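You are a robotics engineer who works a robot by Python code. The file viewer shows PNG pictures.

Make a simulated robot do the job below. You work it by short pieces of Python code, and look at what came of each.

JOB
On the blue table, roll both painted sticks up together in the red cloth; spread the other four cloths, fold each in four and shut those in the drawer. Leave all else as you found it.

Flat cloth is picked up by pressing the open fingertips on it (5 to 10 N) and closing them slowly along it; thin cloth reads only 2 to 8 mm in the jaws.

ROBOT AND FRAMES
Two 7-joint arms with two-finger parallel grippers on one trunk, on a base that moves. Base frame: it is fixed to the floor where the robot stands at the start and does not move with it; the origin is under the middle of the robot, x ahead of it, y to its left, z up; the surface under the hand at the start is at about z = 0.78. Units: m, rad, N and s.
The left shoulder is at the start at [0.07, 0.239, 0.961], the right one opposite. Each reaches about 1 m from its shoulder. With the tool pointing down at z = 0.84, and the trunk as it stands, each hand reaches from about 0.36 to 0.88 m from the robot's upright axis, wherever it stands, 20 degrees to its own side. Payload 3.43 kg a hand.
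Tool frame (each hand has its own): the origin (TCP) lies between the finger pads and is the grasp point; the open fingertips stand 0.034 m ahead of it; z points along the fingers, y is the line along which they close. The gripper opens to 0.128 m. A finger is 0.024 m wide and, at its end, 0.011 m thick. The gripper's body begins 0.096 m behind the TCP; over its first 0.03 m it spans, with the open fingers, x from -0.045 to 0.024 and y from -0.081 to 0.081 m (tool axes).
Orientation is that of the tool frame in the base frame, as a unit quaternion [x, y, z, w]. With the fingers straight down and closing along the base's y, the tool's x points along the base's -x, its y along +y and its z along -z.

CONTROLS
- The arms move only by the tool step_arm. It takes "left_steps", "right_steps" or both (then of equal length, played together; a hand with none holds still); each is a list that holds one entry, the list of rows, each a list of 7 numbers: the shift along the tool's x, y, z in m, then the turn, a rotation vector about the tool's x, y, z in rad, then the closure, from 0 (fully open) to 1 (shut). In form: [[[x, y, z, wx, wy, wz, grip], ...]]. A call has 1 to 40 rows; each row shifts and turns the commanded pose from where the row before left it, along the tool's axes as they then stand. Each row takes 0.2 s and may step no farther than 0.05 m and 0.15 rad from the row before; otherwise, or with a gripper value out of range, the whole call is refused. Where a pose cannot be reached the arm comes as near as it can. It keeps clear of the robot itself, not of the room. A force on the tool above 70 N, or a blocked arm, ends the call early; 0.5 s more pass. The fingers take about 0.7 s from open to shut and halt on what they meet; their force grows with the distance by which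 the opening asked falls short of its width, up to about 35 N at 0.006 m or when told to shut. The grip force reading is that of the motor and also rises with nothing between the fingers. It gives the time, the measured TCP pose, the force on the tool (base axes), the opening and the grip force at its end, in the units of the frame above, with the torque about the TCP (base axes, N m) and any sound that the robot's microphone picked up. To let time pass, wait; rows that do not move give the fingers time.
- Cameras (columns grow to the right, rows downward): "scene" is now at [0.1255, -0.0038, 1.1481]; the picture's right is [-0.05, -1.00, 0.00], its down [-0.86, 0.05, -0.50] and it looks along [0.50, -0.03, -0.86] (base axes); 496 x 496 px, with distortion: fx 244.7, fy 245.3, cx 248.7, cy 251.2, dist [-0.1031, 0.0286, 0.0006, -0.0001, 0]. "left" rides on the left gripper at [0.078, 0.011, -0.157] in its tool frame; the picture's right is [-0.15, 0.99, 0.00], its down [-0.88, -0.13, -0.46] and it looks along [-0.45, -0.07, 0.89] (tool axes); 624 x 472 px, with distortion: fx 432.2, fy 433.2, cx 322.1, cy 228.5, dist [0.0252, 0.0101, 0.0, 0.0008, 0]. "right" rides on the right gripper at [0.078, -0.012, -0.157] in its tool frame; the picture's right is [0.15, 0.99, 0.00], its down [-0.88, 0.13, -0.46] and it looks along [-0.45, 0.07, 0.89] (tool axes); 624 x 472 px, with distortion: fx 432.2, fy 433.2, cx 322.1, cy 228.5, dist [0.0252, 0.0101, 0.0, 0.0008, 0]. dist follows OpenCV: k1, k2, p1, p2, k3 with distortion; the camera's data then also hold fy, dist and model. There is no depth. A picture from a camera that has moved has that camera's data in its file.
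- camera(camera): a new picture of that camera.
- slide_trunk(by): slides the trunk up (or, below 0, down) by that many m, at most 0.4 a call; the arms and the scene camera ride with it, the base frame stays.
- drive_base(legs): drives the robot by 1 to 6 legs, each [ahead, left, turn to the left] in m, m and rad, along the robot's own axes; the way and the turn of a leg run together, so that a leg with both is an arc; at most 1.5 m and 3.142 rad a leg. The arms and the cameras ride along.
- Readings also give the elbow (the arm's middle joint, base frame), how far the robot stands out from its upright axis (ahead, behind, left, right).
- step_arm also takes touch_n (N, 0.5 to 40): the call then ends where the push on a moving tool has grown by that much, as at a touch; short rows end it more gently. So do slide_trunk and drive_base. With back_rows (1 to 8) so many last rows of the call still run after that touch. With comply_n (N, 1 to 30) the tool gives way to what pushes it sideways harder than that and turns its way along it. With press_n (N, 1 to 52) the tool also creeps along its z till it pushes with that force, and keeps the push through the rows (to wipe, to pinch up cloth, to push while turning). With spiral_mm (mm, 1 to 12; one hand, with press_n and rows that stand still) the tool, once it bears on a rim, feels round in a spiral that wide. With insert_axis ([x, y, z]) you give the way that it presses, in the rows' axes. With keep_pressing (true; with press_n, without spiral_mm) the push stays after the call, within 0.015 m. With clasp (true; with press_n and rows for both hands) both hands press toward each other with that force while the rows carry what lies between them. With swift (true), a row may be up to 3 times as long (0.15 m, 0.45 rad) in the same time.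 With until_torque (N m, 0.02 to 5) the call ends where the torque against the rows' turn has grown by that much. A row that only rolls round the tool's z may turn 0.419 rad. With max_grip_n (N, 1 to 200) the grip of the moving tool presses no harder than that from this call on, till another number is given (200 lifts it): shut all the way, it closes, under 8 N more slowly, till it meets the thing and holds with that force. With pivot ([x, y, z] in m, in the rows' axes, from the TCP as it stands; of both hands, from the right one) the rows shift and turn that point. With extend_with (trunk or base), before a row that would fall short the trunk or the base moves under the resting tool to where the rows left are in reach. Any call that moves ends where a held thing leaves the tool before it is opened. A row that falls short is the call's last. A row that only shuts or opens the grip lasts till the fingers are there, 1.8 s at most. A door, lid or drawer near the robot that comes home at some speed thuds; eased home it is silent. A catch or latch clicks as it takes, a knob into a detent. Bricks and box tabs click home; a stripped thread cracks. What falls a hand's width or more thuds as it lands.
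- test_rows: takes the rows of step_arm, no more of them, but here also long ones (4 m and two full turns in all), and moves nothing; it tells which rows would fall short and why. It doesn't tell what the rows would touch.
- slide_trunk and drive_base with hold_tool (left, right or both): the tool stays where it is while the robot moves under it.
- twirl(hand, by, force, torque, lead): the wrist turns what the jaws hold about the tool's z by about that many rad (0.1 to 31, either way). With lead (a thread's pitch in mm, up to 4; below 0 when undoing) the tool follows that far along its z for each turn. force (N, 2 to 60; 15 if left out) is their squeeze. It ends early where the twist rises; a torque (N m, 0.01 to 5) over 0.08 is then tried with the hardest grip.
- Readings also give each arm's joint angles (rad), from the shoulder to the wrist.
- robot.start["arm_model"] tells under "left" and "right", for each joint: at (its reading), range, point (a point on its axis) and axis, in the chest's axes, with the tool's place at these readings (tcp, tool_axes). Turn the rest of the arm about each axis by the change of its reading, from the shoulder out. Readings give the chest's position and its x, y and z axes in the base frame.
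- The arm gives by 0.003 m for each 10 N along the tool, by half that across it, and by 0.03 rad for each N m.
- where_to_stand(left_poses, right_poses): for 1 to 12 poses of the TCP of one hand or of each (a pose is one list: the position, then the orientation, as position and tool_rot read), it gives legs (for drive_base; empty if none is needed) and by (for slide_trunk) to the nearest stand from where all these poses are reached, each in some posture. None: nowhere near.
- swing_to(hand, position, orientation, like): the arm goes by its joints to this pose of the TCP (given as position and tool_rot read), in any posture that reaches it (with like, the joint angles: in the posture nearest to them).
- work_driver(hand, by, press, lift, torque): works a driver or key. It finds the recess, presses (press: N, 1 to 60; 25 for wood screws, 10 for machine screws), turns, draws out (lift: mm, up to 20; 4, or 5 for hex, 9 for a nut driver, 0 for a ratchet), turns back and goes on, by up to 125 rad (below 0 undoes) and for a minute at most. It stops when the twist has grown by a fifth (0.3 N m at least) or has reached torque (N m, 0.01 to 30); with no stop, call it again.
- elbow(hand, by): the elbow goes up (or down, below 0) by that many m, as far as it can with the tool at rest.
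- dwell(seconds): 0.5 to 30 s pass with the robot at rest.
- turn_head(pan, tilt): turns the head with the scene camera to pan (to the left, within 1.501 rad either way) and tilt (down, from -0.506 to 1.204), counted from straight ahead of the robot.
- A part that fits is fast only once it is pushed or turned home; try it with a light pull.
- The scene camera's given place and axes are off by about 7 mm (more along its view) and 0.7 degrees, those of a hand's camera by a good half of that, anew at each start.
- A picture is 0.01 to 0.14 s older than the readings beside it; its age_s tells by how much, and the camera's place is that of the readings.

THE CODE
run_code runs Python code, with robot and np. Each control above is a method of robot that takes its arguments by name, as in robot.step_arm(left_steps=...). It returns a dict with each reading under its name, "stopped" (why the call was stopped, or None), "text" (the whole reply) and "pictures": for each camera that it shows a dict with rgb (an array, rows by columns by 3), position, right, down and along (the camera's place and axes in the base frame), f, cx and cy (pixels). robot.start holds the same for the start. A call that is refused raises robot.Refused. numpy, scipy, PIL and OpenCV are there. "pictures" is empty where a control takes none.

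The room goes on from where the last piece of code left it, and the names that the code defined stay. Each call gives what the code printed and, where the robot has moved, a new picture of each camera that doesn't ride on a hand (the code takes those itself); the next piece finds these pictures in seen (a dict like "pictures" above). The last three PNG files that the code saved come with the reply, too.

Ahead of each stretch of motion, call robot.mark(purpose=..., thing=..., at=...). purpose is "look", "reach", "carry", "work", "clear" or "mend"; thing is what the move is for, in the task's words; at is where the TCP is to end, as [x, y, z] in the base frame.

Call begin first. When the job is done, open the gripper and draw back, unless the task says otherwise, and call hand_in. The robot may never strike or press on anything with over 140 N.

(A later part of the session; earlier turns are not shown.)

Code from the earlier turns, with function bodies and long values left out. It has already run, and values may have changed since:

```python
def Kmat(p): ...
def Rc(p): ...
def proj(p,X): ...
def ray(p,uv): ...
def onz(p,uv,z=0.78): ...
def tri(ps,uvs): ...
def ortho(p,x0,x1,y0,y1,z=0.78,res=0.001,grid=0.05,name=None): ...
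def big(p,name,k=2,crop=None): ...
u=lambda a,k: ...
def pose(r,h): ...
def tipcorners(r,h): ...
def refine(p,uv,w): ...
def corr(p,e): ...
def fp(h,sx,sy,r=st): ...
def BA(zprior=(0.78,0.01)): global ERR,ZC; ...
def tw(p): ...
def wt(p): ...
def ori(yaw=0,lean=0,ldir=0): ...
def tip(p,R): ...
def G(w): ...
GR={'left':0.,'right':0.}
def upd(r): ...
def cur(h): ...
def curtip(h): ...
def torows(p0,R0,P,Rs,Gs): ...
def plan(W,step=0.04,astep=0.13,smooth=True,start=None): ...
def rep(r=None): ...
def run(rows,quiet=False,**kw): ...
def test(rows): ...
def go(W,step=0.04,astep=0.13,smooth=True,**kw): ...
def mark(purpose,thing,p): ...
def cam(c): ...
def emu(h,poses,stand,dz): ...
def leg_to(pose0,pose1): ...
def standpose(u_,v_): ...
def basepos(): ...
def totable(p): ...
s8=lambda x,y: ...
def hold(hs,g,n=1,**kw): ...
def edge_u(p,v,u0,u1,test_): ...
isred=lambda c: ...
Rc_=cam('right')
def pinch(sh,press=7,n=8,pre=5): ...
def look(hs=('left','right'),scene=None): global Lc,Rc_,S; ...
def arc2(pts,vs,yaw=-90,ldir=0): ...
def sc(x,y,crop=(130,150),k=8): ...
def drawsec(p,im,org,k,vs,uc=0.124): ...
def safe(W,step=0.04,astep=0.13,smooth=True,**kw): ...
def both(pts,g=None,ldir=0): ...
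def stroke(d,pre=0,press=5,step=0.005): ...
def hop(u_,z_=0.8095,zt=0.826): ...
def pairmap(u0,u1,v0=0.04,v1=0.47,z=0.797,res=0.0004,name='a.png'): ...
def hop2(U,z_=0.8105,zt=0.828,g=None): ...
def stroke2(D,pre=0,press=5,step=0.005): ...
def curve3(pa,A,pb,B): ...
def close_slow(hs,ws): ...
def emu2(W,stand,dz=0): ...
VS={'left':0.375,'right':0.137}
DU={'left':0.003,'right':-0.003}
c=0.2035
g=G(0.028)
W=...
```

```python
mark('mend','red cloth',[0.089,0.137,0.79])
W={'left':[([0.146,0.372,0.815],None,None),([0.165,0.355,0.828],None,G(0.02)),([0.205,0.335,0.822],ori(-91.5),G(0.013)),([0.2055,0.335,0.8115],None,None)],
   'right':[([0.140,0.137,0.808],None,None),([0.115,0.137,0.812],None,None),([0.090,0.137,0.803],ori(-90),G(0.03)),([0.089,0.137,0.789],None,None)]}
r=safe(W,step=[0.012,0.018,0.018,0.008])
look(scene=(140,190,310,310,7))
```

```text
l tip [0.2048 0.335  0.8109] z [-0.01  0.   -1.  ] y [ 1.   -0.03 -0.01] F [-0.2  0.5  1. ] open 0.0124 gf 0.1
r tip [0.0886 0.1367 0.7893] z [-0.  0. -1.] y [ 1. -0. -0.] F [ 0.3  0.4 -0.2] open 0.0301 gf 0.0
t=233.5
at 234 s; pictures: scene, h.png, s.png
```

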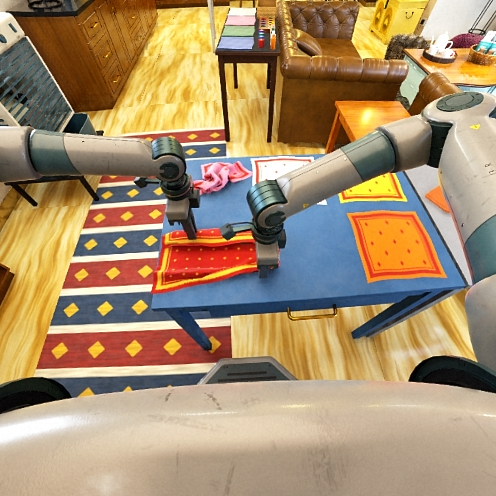

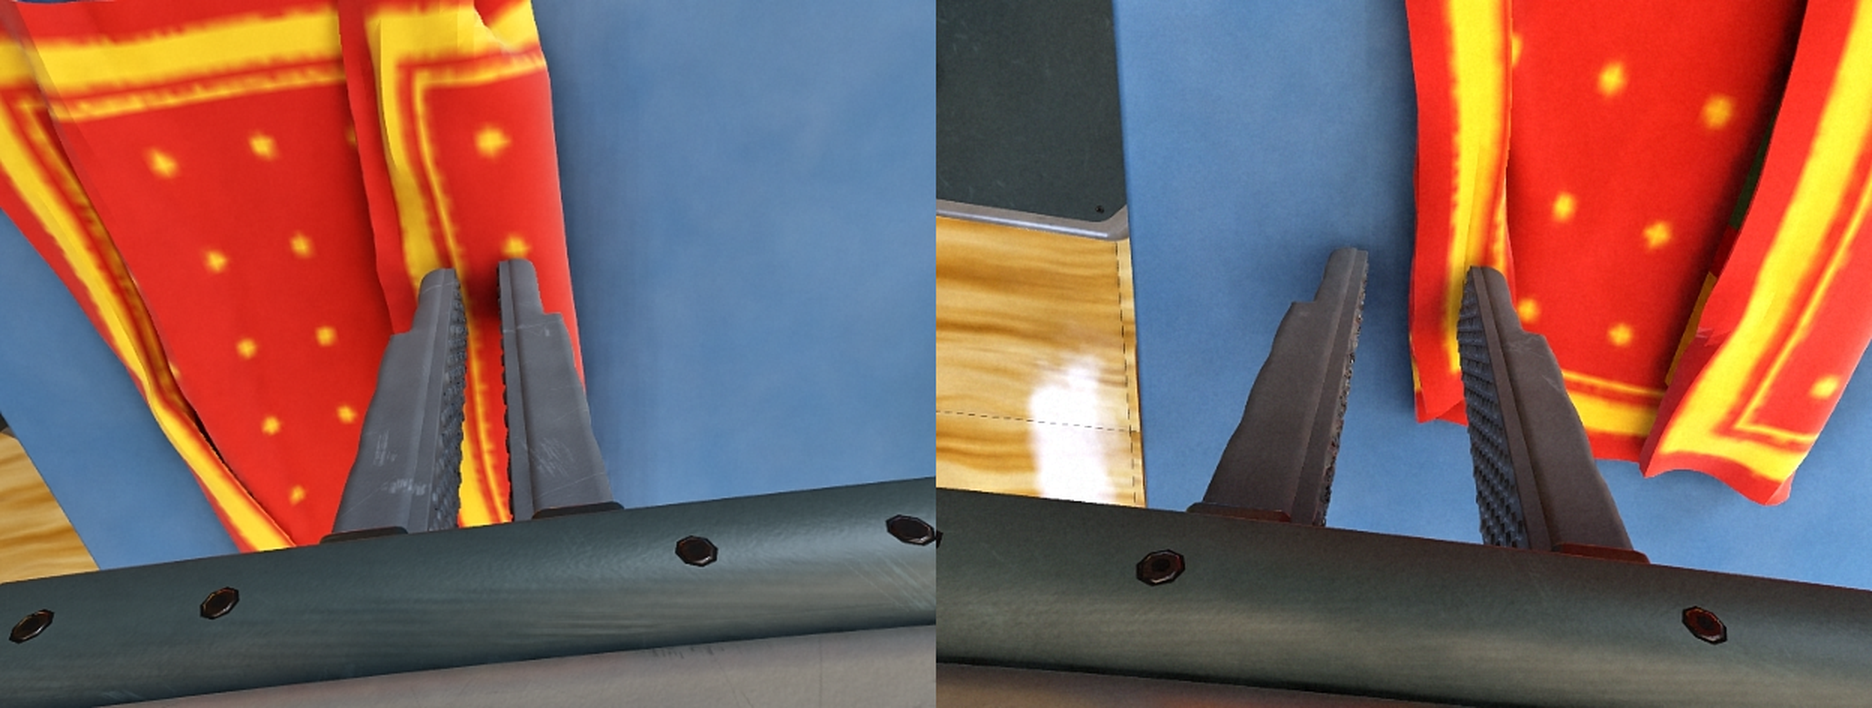

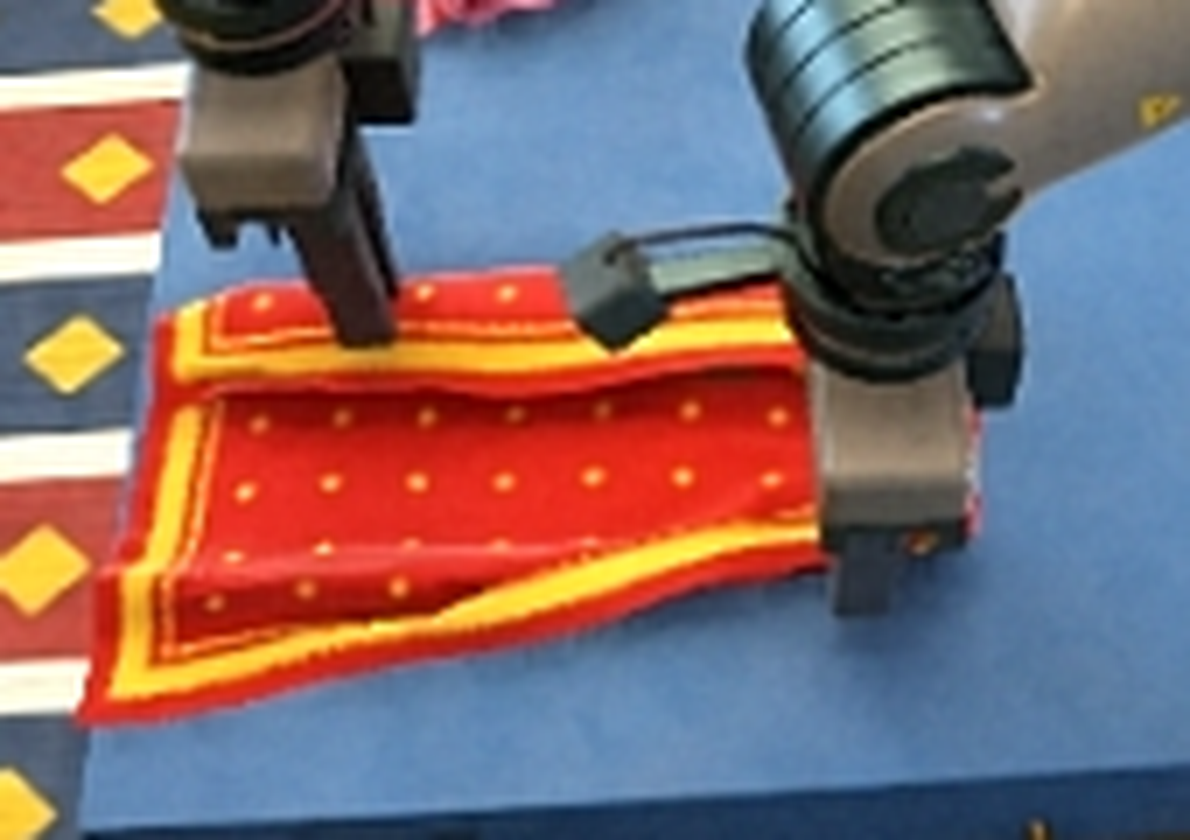

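```python
r=run({'left':[[0,0,0.0005,0,0,0,GR['left']]]*2+[[0,0,0,0,0,0,GR['left']]]*3},press_n=7,keep_pressing=True,quiet=True);rep(r)
p,R=cur('right');e=R.inv().apply([-0.006,0,0])
rows=[[0,0,0.001,0,0,0,GR['right']]]*3+[[float(e[0]),float(e[1]),0,0,0,0,GR['right']]]*6
r=run({'right':rows},press_n=3,quiet=True);rep(r)
look(scene=(140,190,310,310,7))
```

```text
l tip [0.2053 0.3349 0.8062] z [-0.01 -0.   -1.  ] y [ 1.   -0.03 -0.01] F [-0.3  0.6  4.9] open 0.0122 gf 0.1
r tip [0.0887 0.1368 0.7893] z [ 0.  0. -1.] y [ 1. -0.  0.] F [0.3 0.5 0. ] open 0.0301 gf 0.0
l tip [0.2056 0.3349 0.8061] z [-0.  0. -1.] y [ 1.   -0.03 -0.  ] F [-1.   0.8  7.8] open 0.0122 gf 0.0
r tip [0.0537 0.1368 0.7827] z [ 0.  0. -1.] y [ 1. -0.  0.] F [1.6 0.2 3.4] open 0.0304 gf 1.2
at 237 s; pictures: scene, h.png, s.png
```

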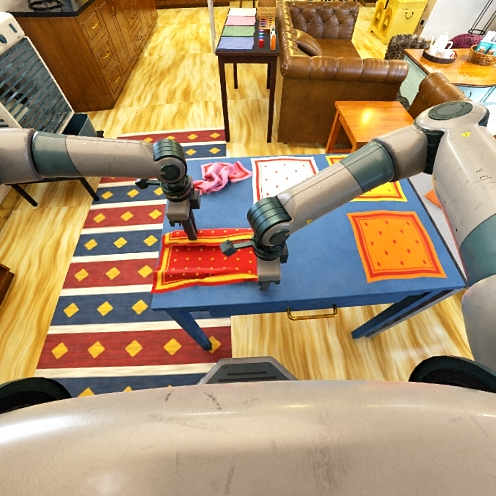

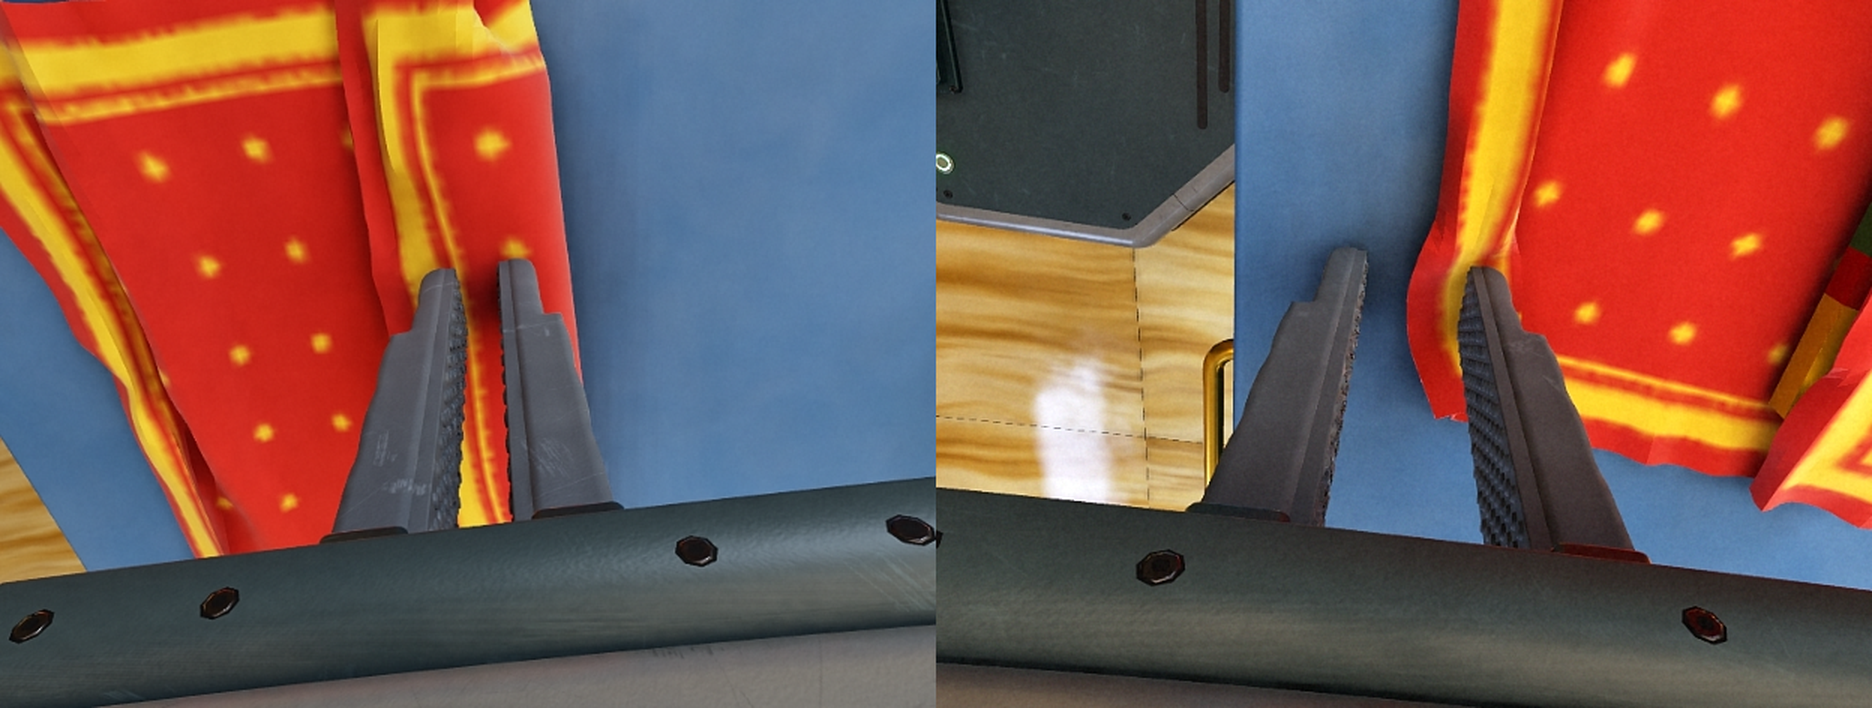

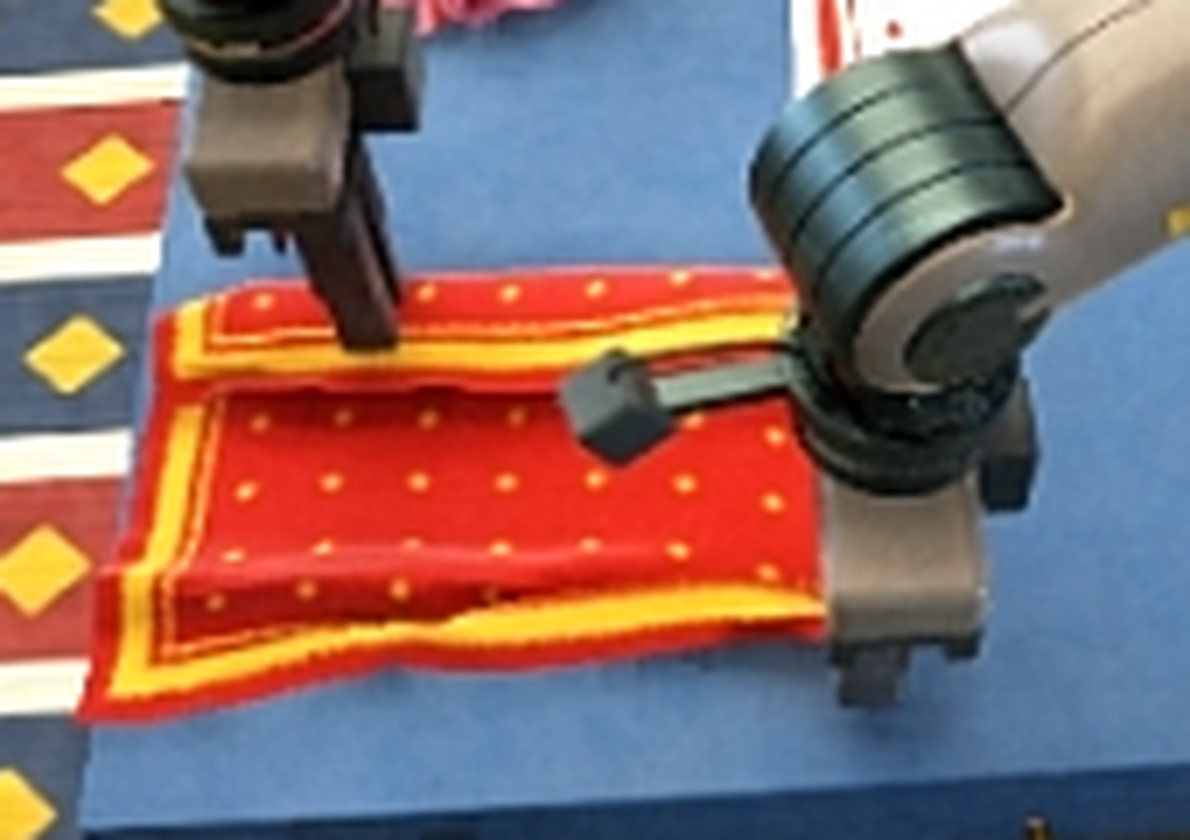

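```python
pairmap(0.0,0.25,v0=0.05,v1=0.47,z=0.783,res=0.00045)
big(Rc_,'b.png',3,(240,0,624,380))
```

```text
at 237 s; pictures: a.png, b.png
```

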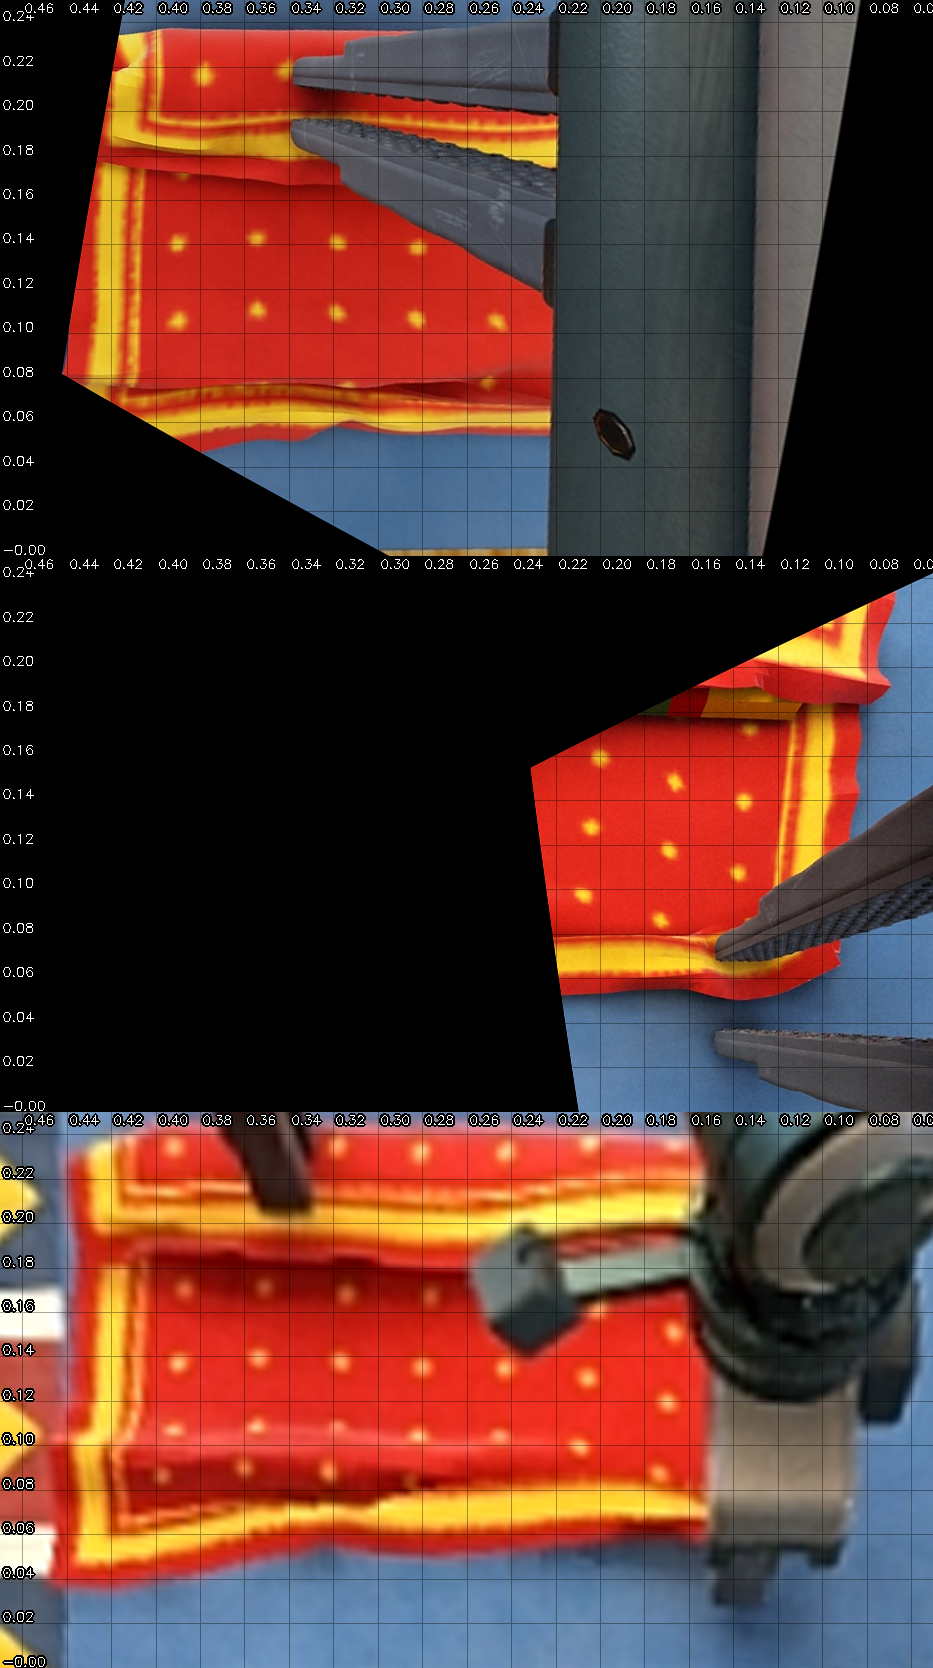

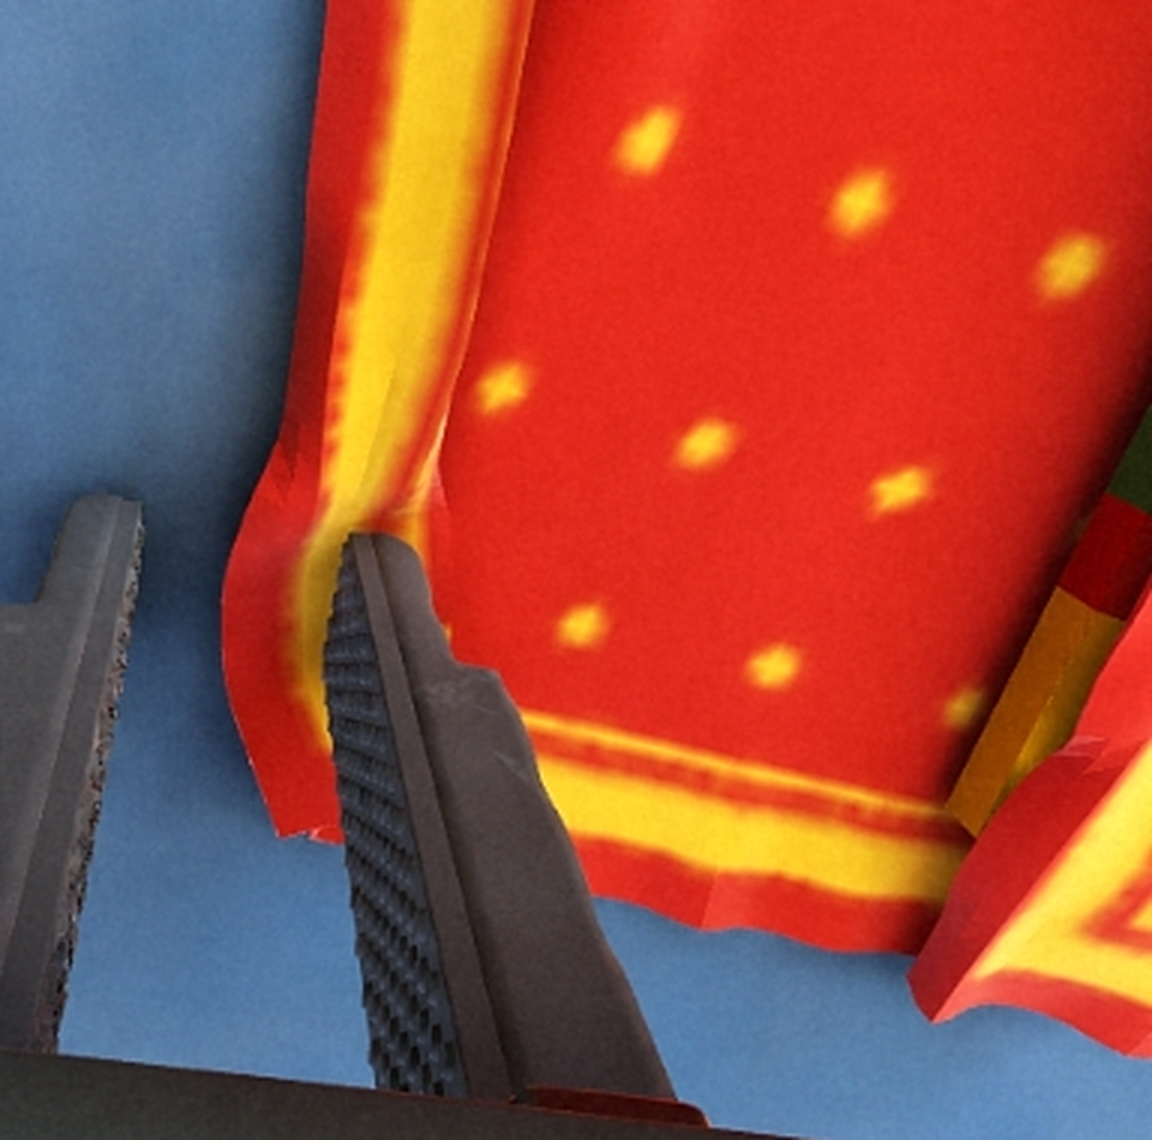

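```python
r=safe({'right':[([0.0535,0.137,0.792],None,None),([0.042,0.137,0.800],None,None)]},step=0.008)
look(scene=(140,190,310,310,7))
a=ortho(Rc_,0.0,0.22,0.06,0.26,z=0.785,res=0.00025,grid=0.01,name='a.png')
```

```text
l tip [0.2056 0.3349 0.8061] z [-0.  0. -1.] y [ 1.   -0.03 -0.  ] F [-1.1  0.9  7.6] open 0.0122 gf 0.1
r tip [0.0418 0.1367 0.7989] z [ 0.  0. -1.] y [ 1. -0.  0.] F [ 0.9 -0.4  0.5] open 0.0301 gf 0.2
t=238.3
at 238 s; pictures: scene, h.png, s.png, a.png
```

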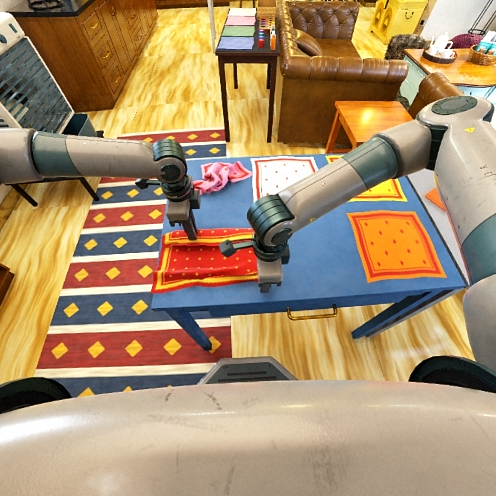

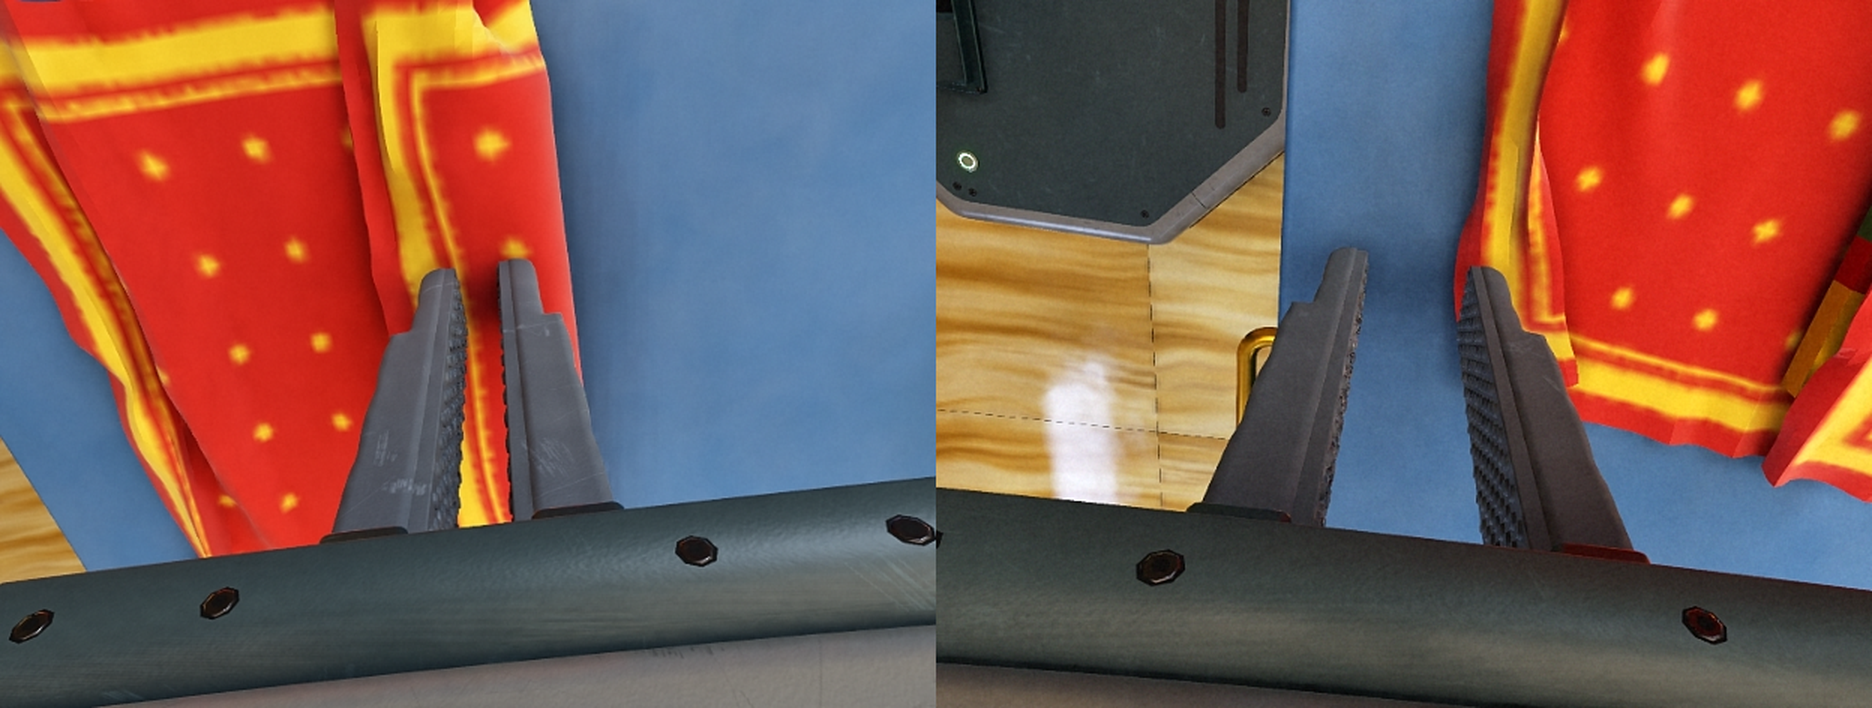

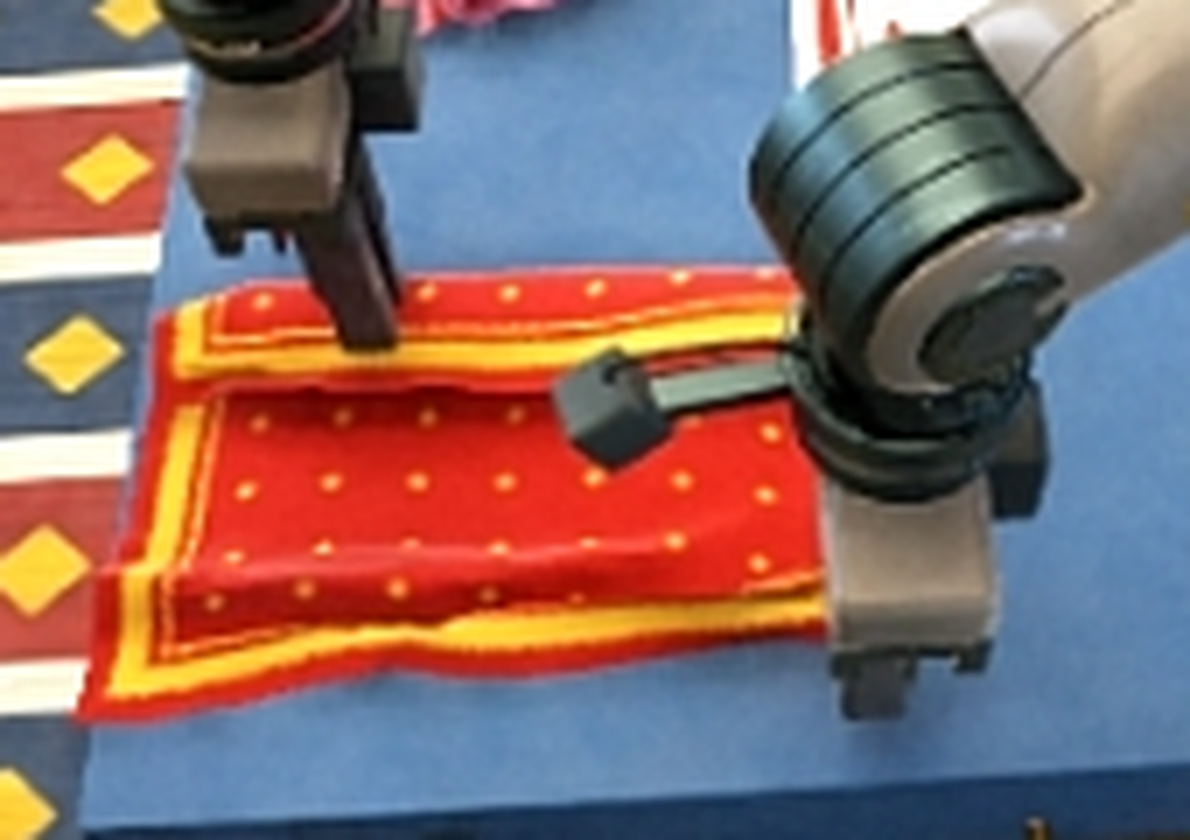

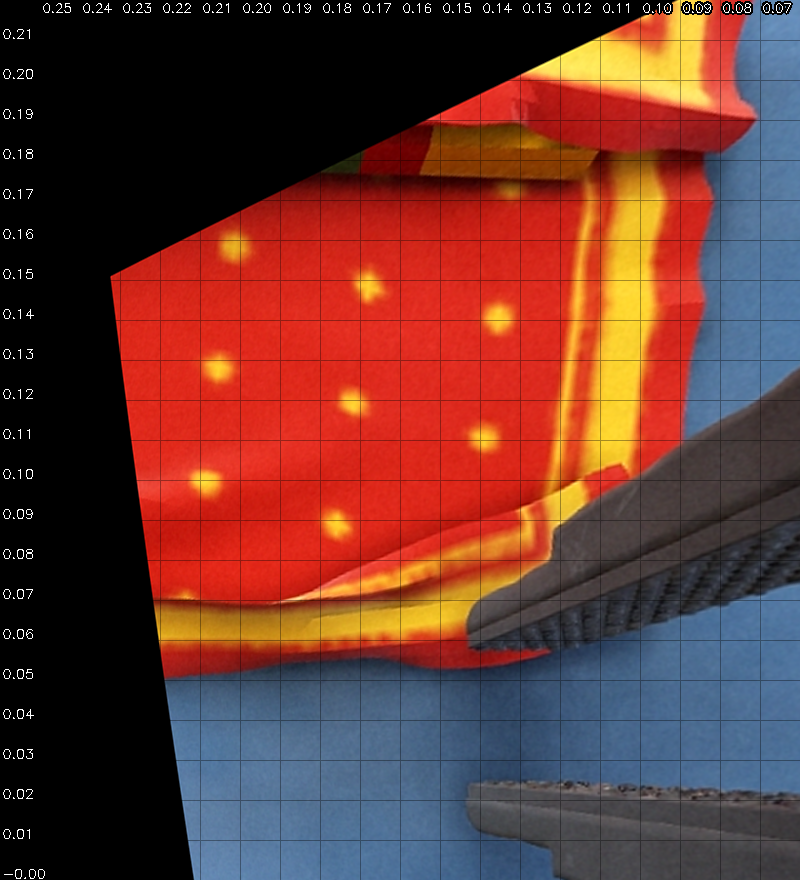

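```python
r=safe({'right':[([0.0385,0.139,0.792],None,None),([0.038,0.139,0.7835],None,None)]},step=0.006)
p,R=cur('right');e=R.inv().apply([-0.0055,0,0])
rows=[[0,0,0.0005,0,0,0,GR['right']]]*3+[[float(e[0]),float(e[1]),0,0,0,0,GR['right']]]*4
r=run({'right':rows},press_n=3,quiet=True);rep(r)
look(scene=(140,190,310,310,7))
a=ortho(Rc_,-0.02,0.20,0.06,0.26,z=0.783,res=0.00025,grid=0.01,name='a.png')
```

```text
l tip [0.2055 0.3349 0.8061] z [-0.01  0.   -1.  ] y [ 1.   -0.03 -0.01] F [-1.   1.2  7.7] open 0.0122 gf 0.0
r tip [0.0373 0.1385 0.7839] z [-0.  0. -1.] y [ 1. -0. -0.] F [ 0.6 -0.1  0.3] open 0.0301 gf 0.1
t=239.7
l tip [0.2056 0.3349 0.8061] z [-0.  0. -1.] y [ 1.   -0.03 -0.  ] F [-1.   1.   7.8] open 0.0122 gf 0.1
r tip [0.0166 0.139  0.7815] z [ 0.  0. -1.] y [ 1. -0.  0.] F [ 2.  -0.5  3.5] open 0.0301 gf 0.0
at 242 s; pictures: scene, h.png, s.png, a.png
```

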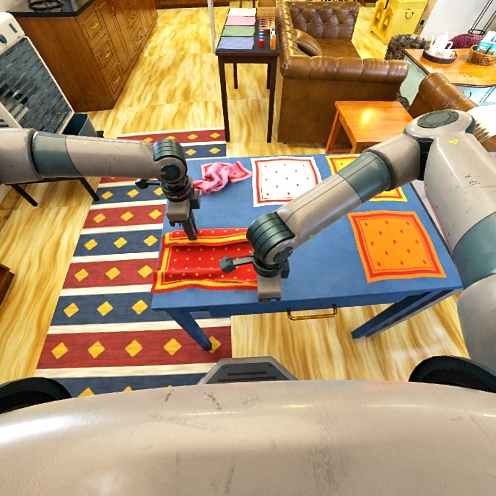

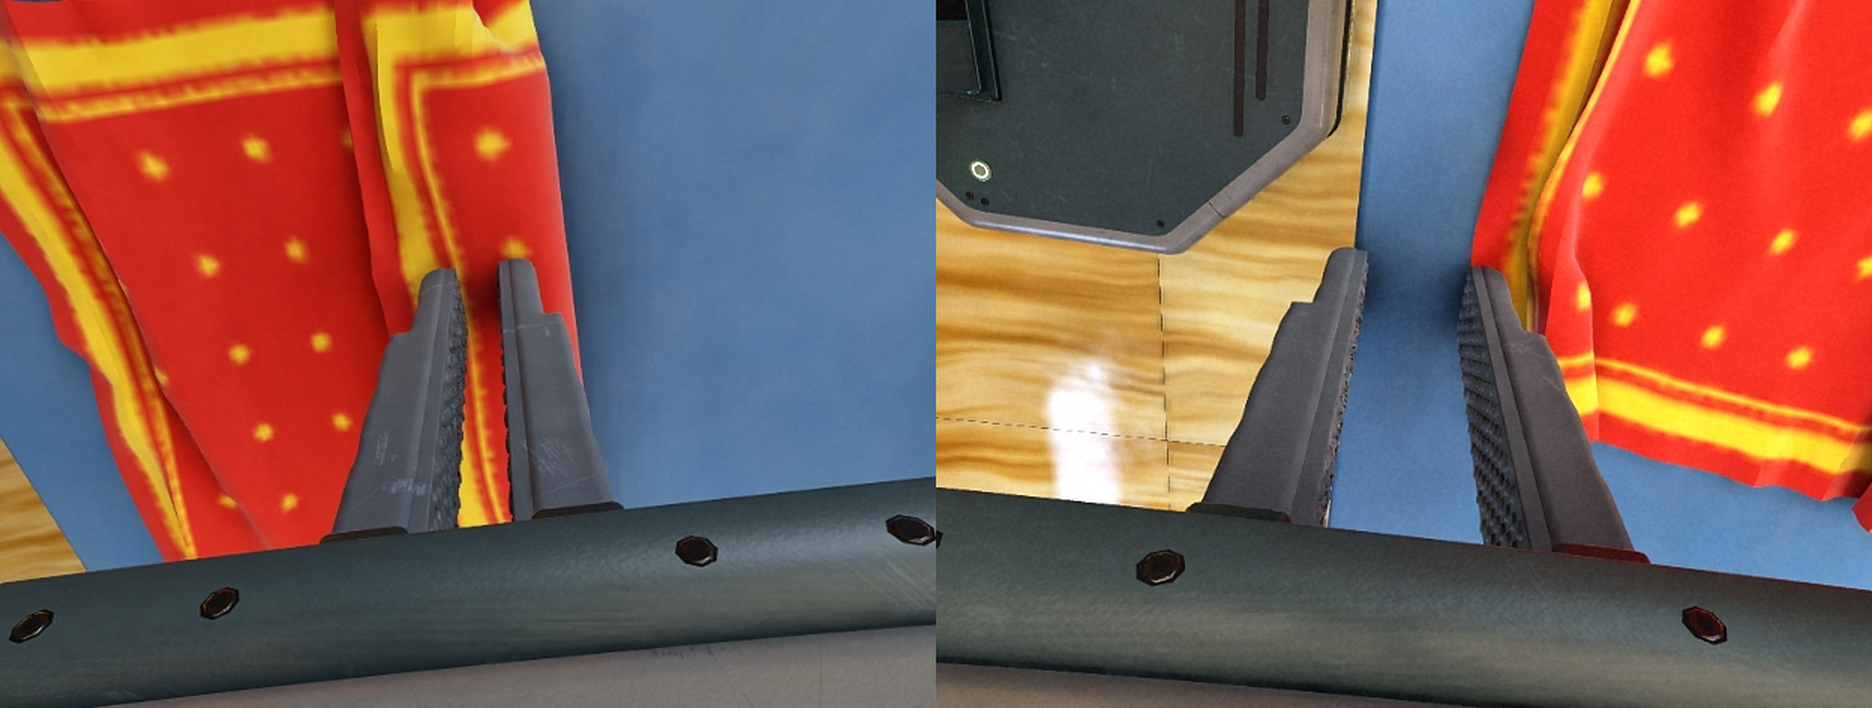

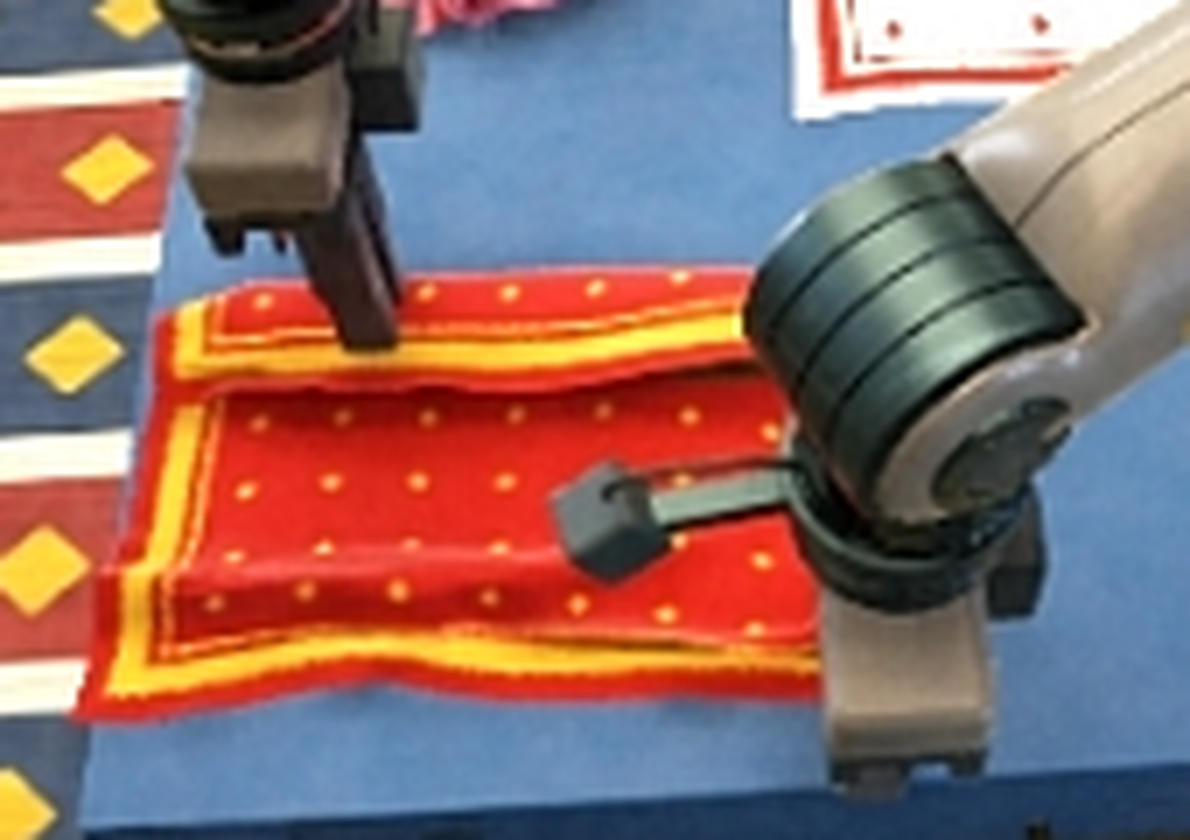

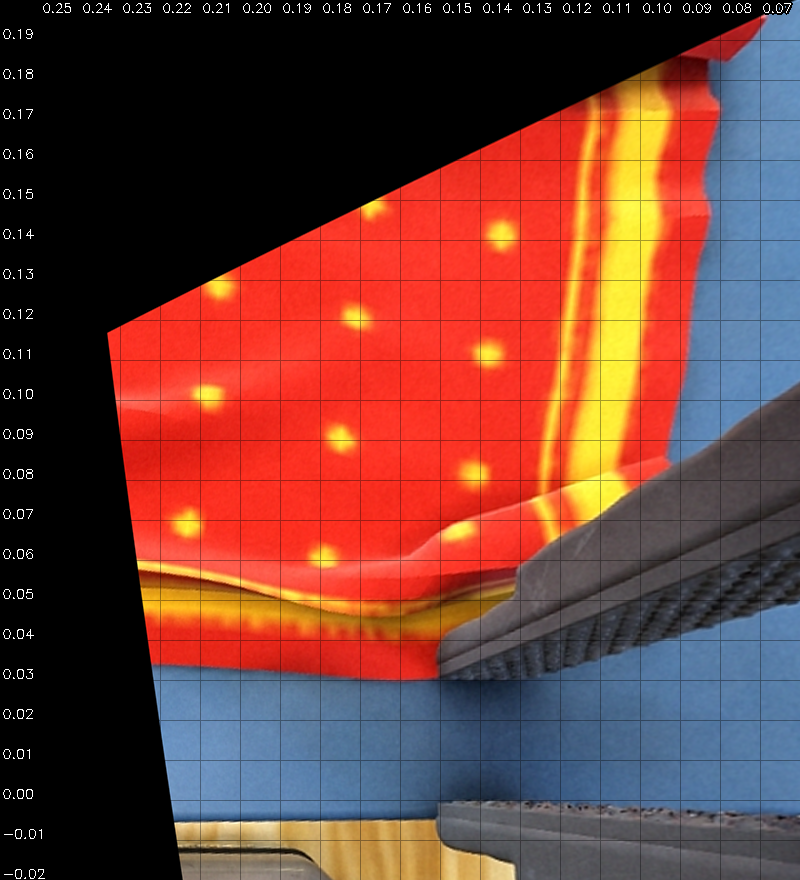

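```python
rows=[[float(e[0])*0.85,float(e[1])*0.85,0,0,0,0,GR['right']]]*4
r=run({'right':rows},press_n=3,quiet=True);rep(r)
mark('reach','red cloth',[0.027,0.139,0.784])
W={'left':[([0.2055,0.335,0.822],None,None),([0.16,0.36,0.822],ori(-90),G(0.03)),([0.125,0.375,0.79],None,None),([0.11,0.375,0.7845],None,None),([0.016,0.375,0.7845],None,None),([0.022,0.375,0.80],None,None)],
   'right':[([-0.001,0.139,0.797],None,None),([0.012,0.139,0.808],None,None),([0.022,0.139,0.808],None,None),([0.024,0.139,0.806],None,None),([0.026,0.139,0.80],None,None),([0.026,0.139,0.80],None,None)]}
r=safe(W,step=[0.012,0.025,0.02,0.012,0.018,0.012])
look(scene=(140,190,310,320,7))
pairmap(-0.02,0.24,v0=0.05,v1=0.47,z=0.783,res=0.00045)
```

```text
l tip [0.2056 0.3349 0.8061] z [-0.  0. -1.] y [ 1.   -0.03 -0.  ] F [-1.   0.8  7.7] open 0.0122 gf 0.1
r tip [-0.0028  0.1383  0.7815] z [ 0.  0. -1.] y [ 1. -0.  0.] F [ 1.3 -0.1  4.1] open 0.0301 gf 0.9
l tip [0.0215 0.3747 0.7982] z [ 0. -0. -1.] y [1. 0. 0.] F [-0.3  0.1 -0.1] open 0.029 gf 0.1
r tip [0.0259 0.1395 0.7992] z [ 0.  0. -1.] y [ 1. -0.  0.] F [ 0.1 -0.4  0.3] open 0.0301 gf 0.0
t=246.9
at 247 s; pictures: scene, h.png, s.png, a.png
```

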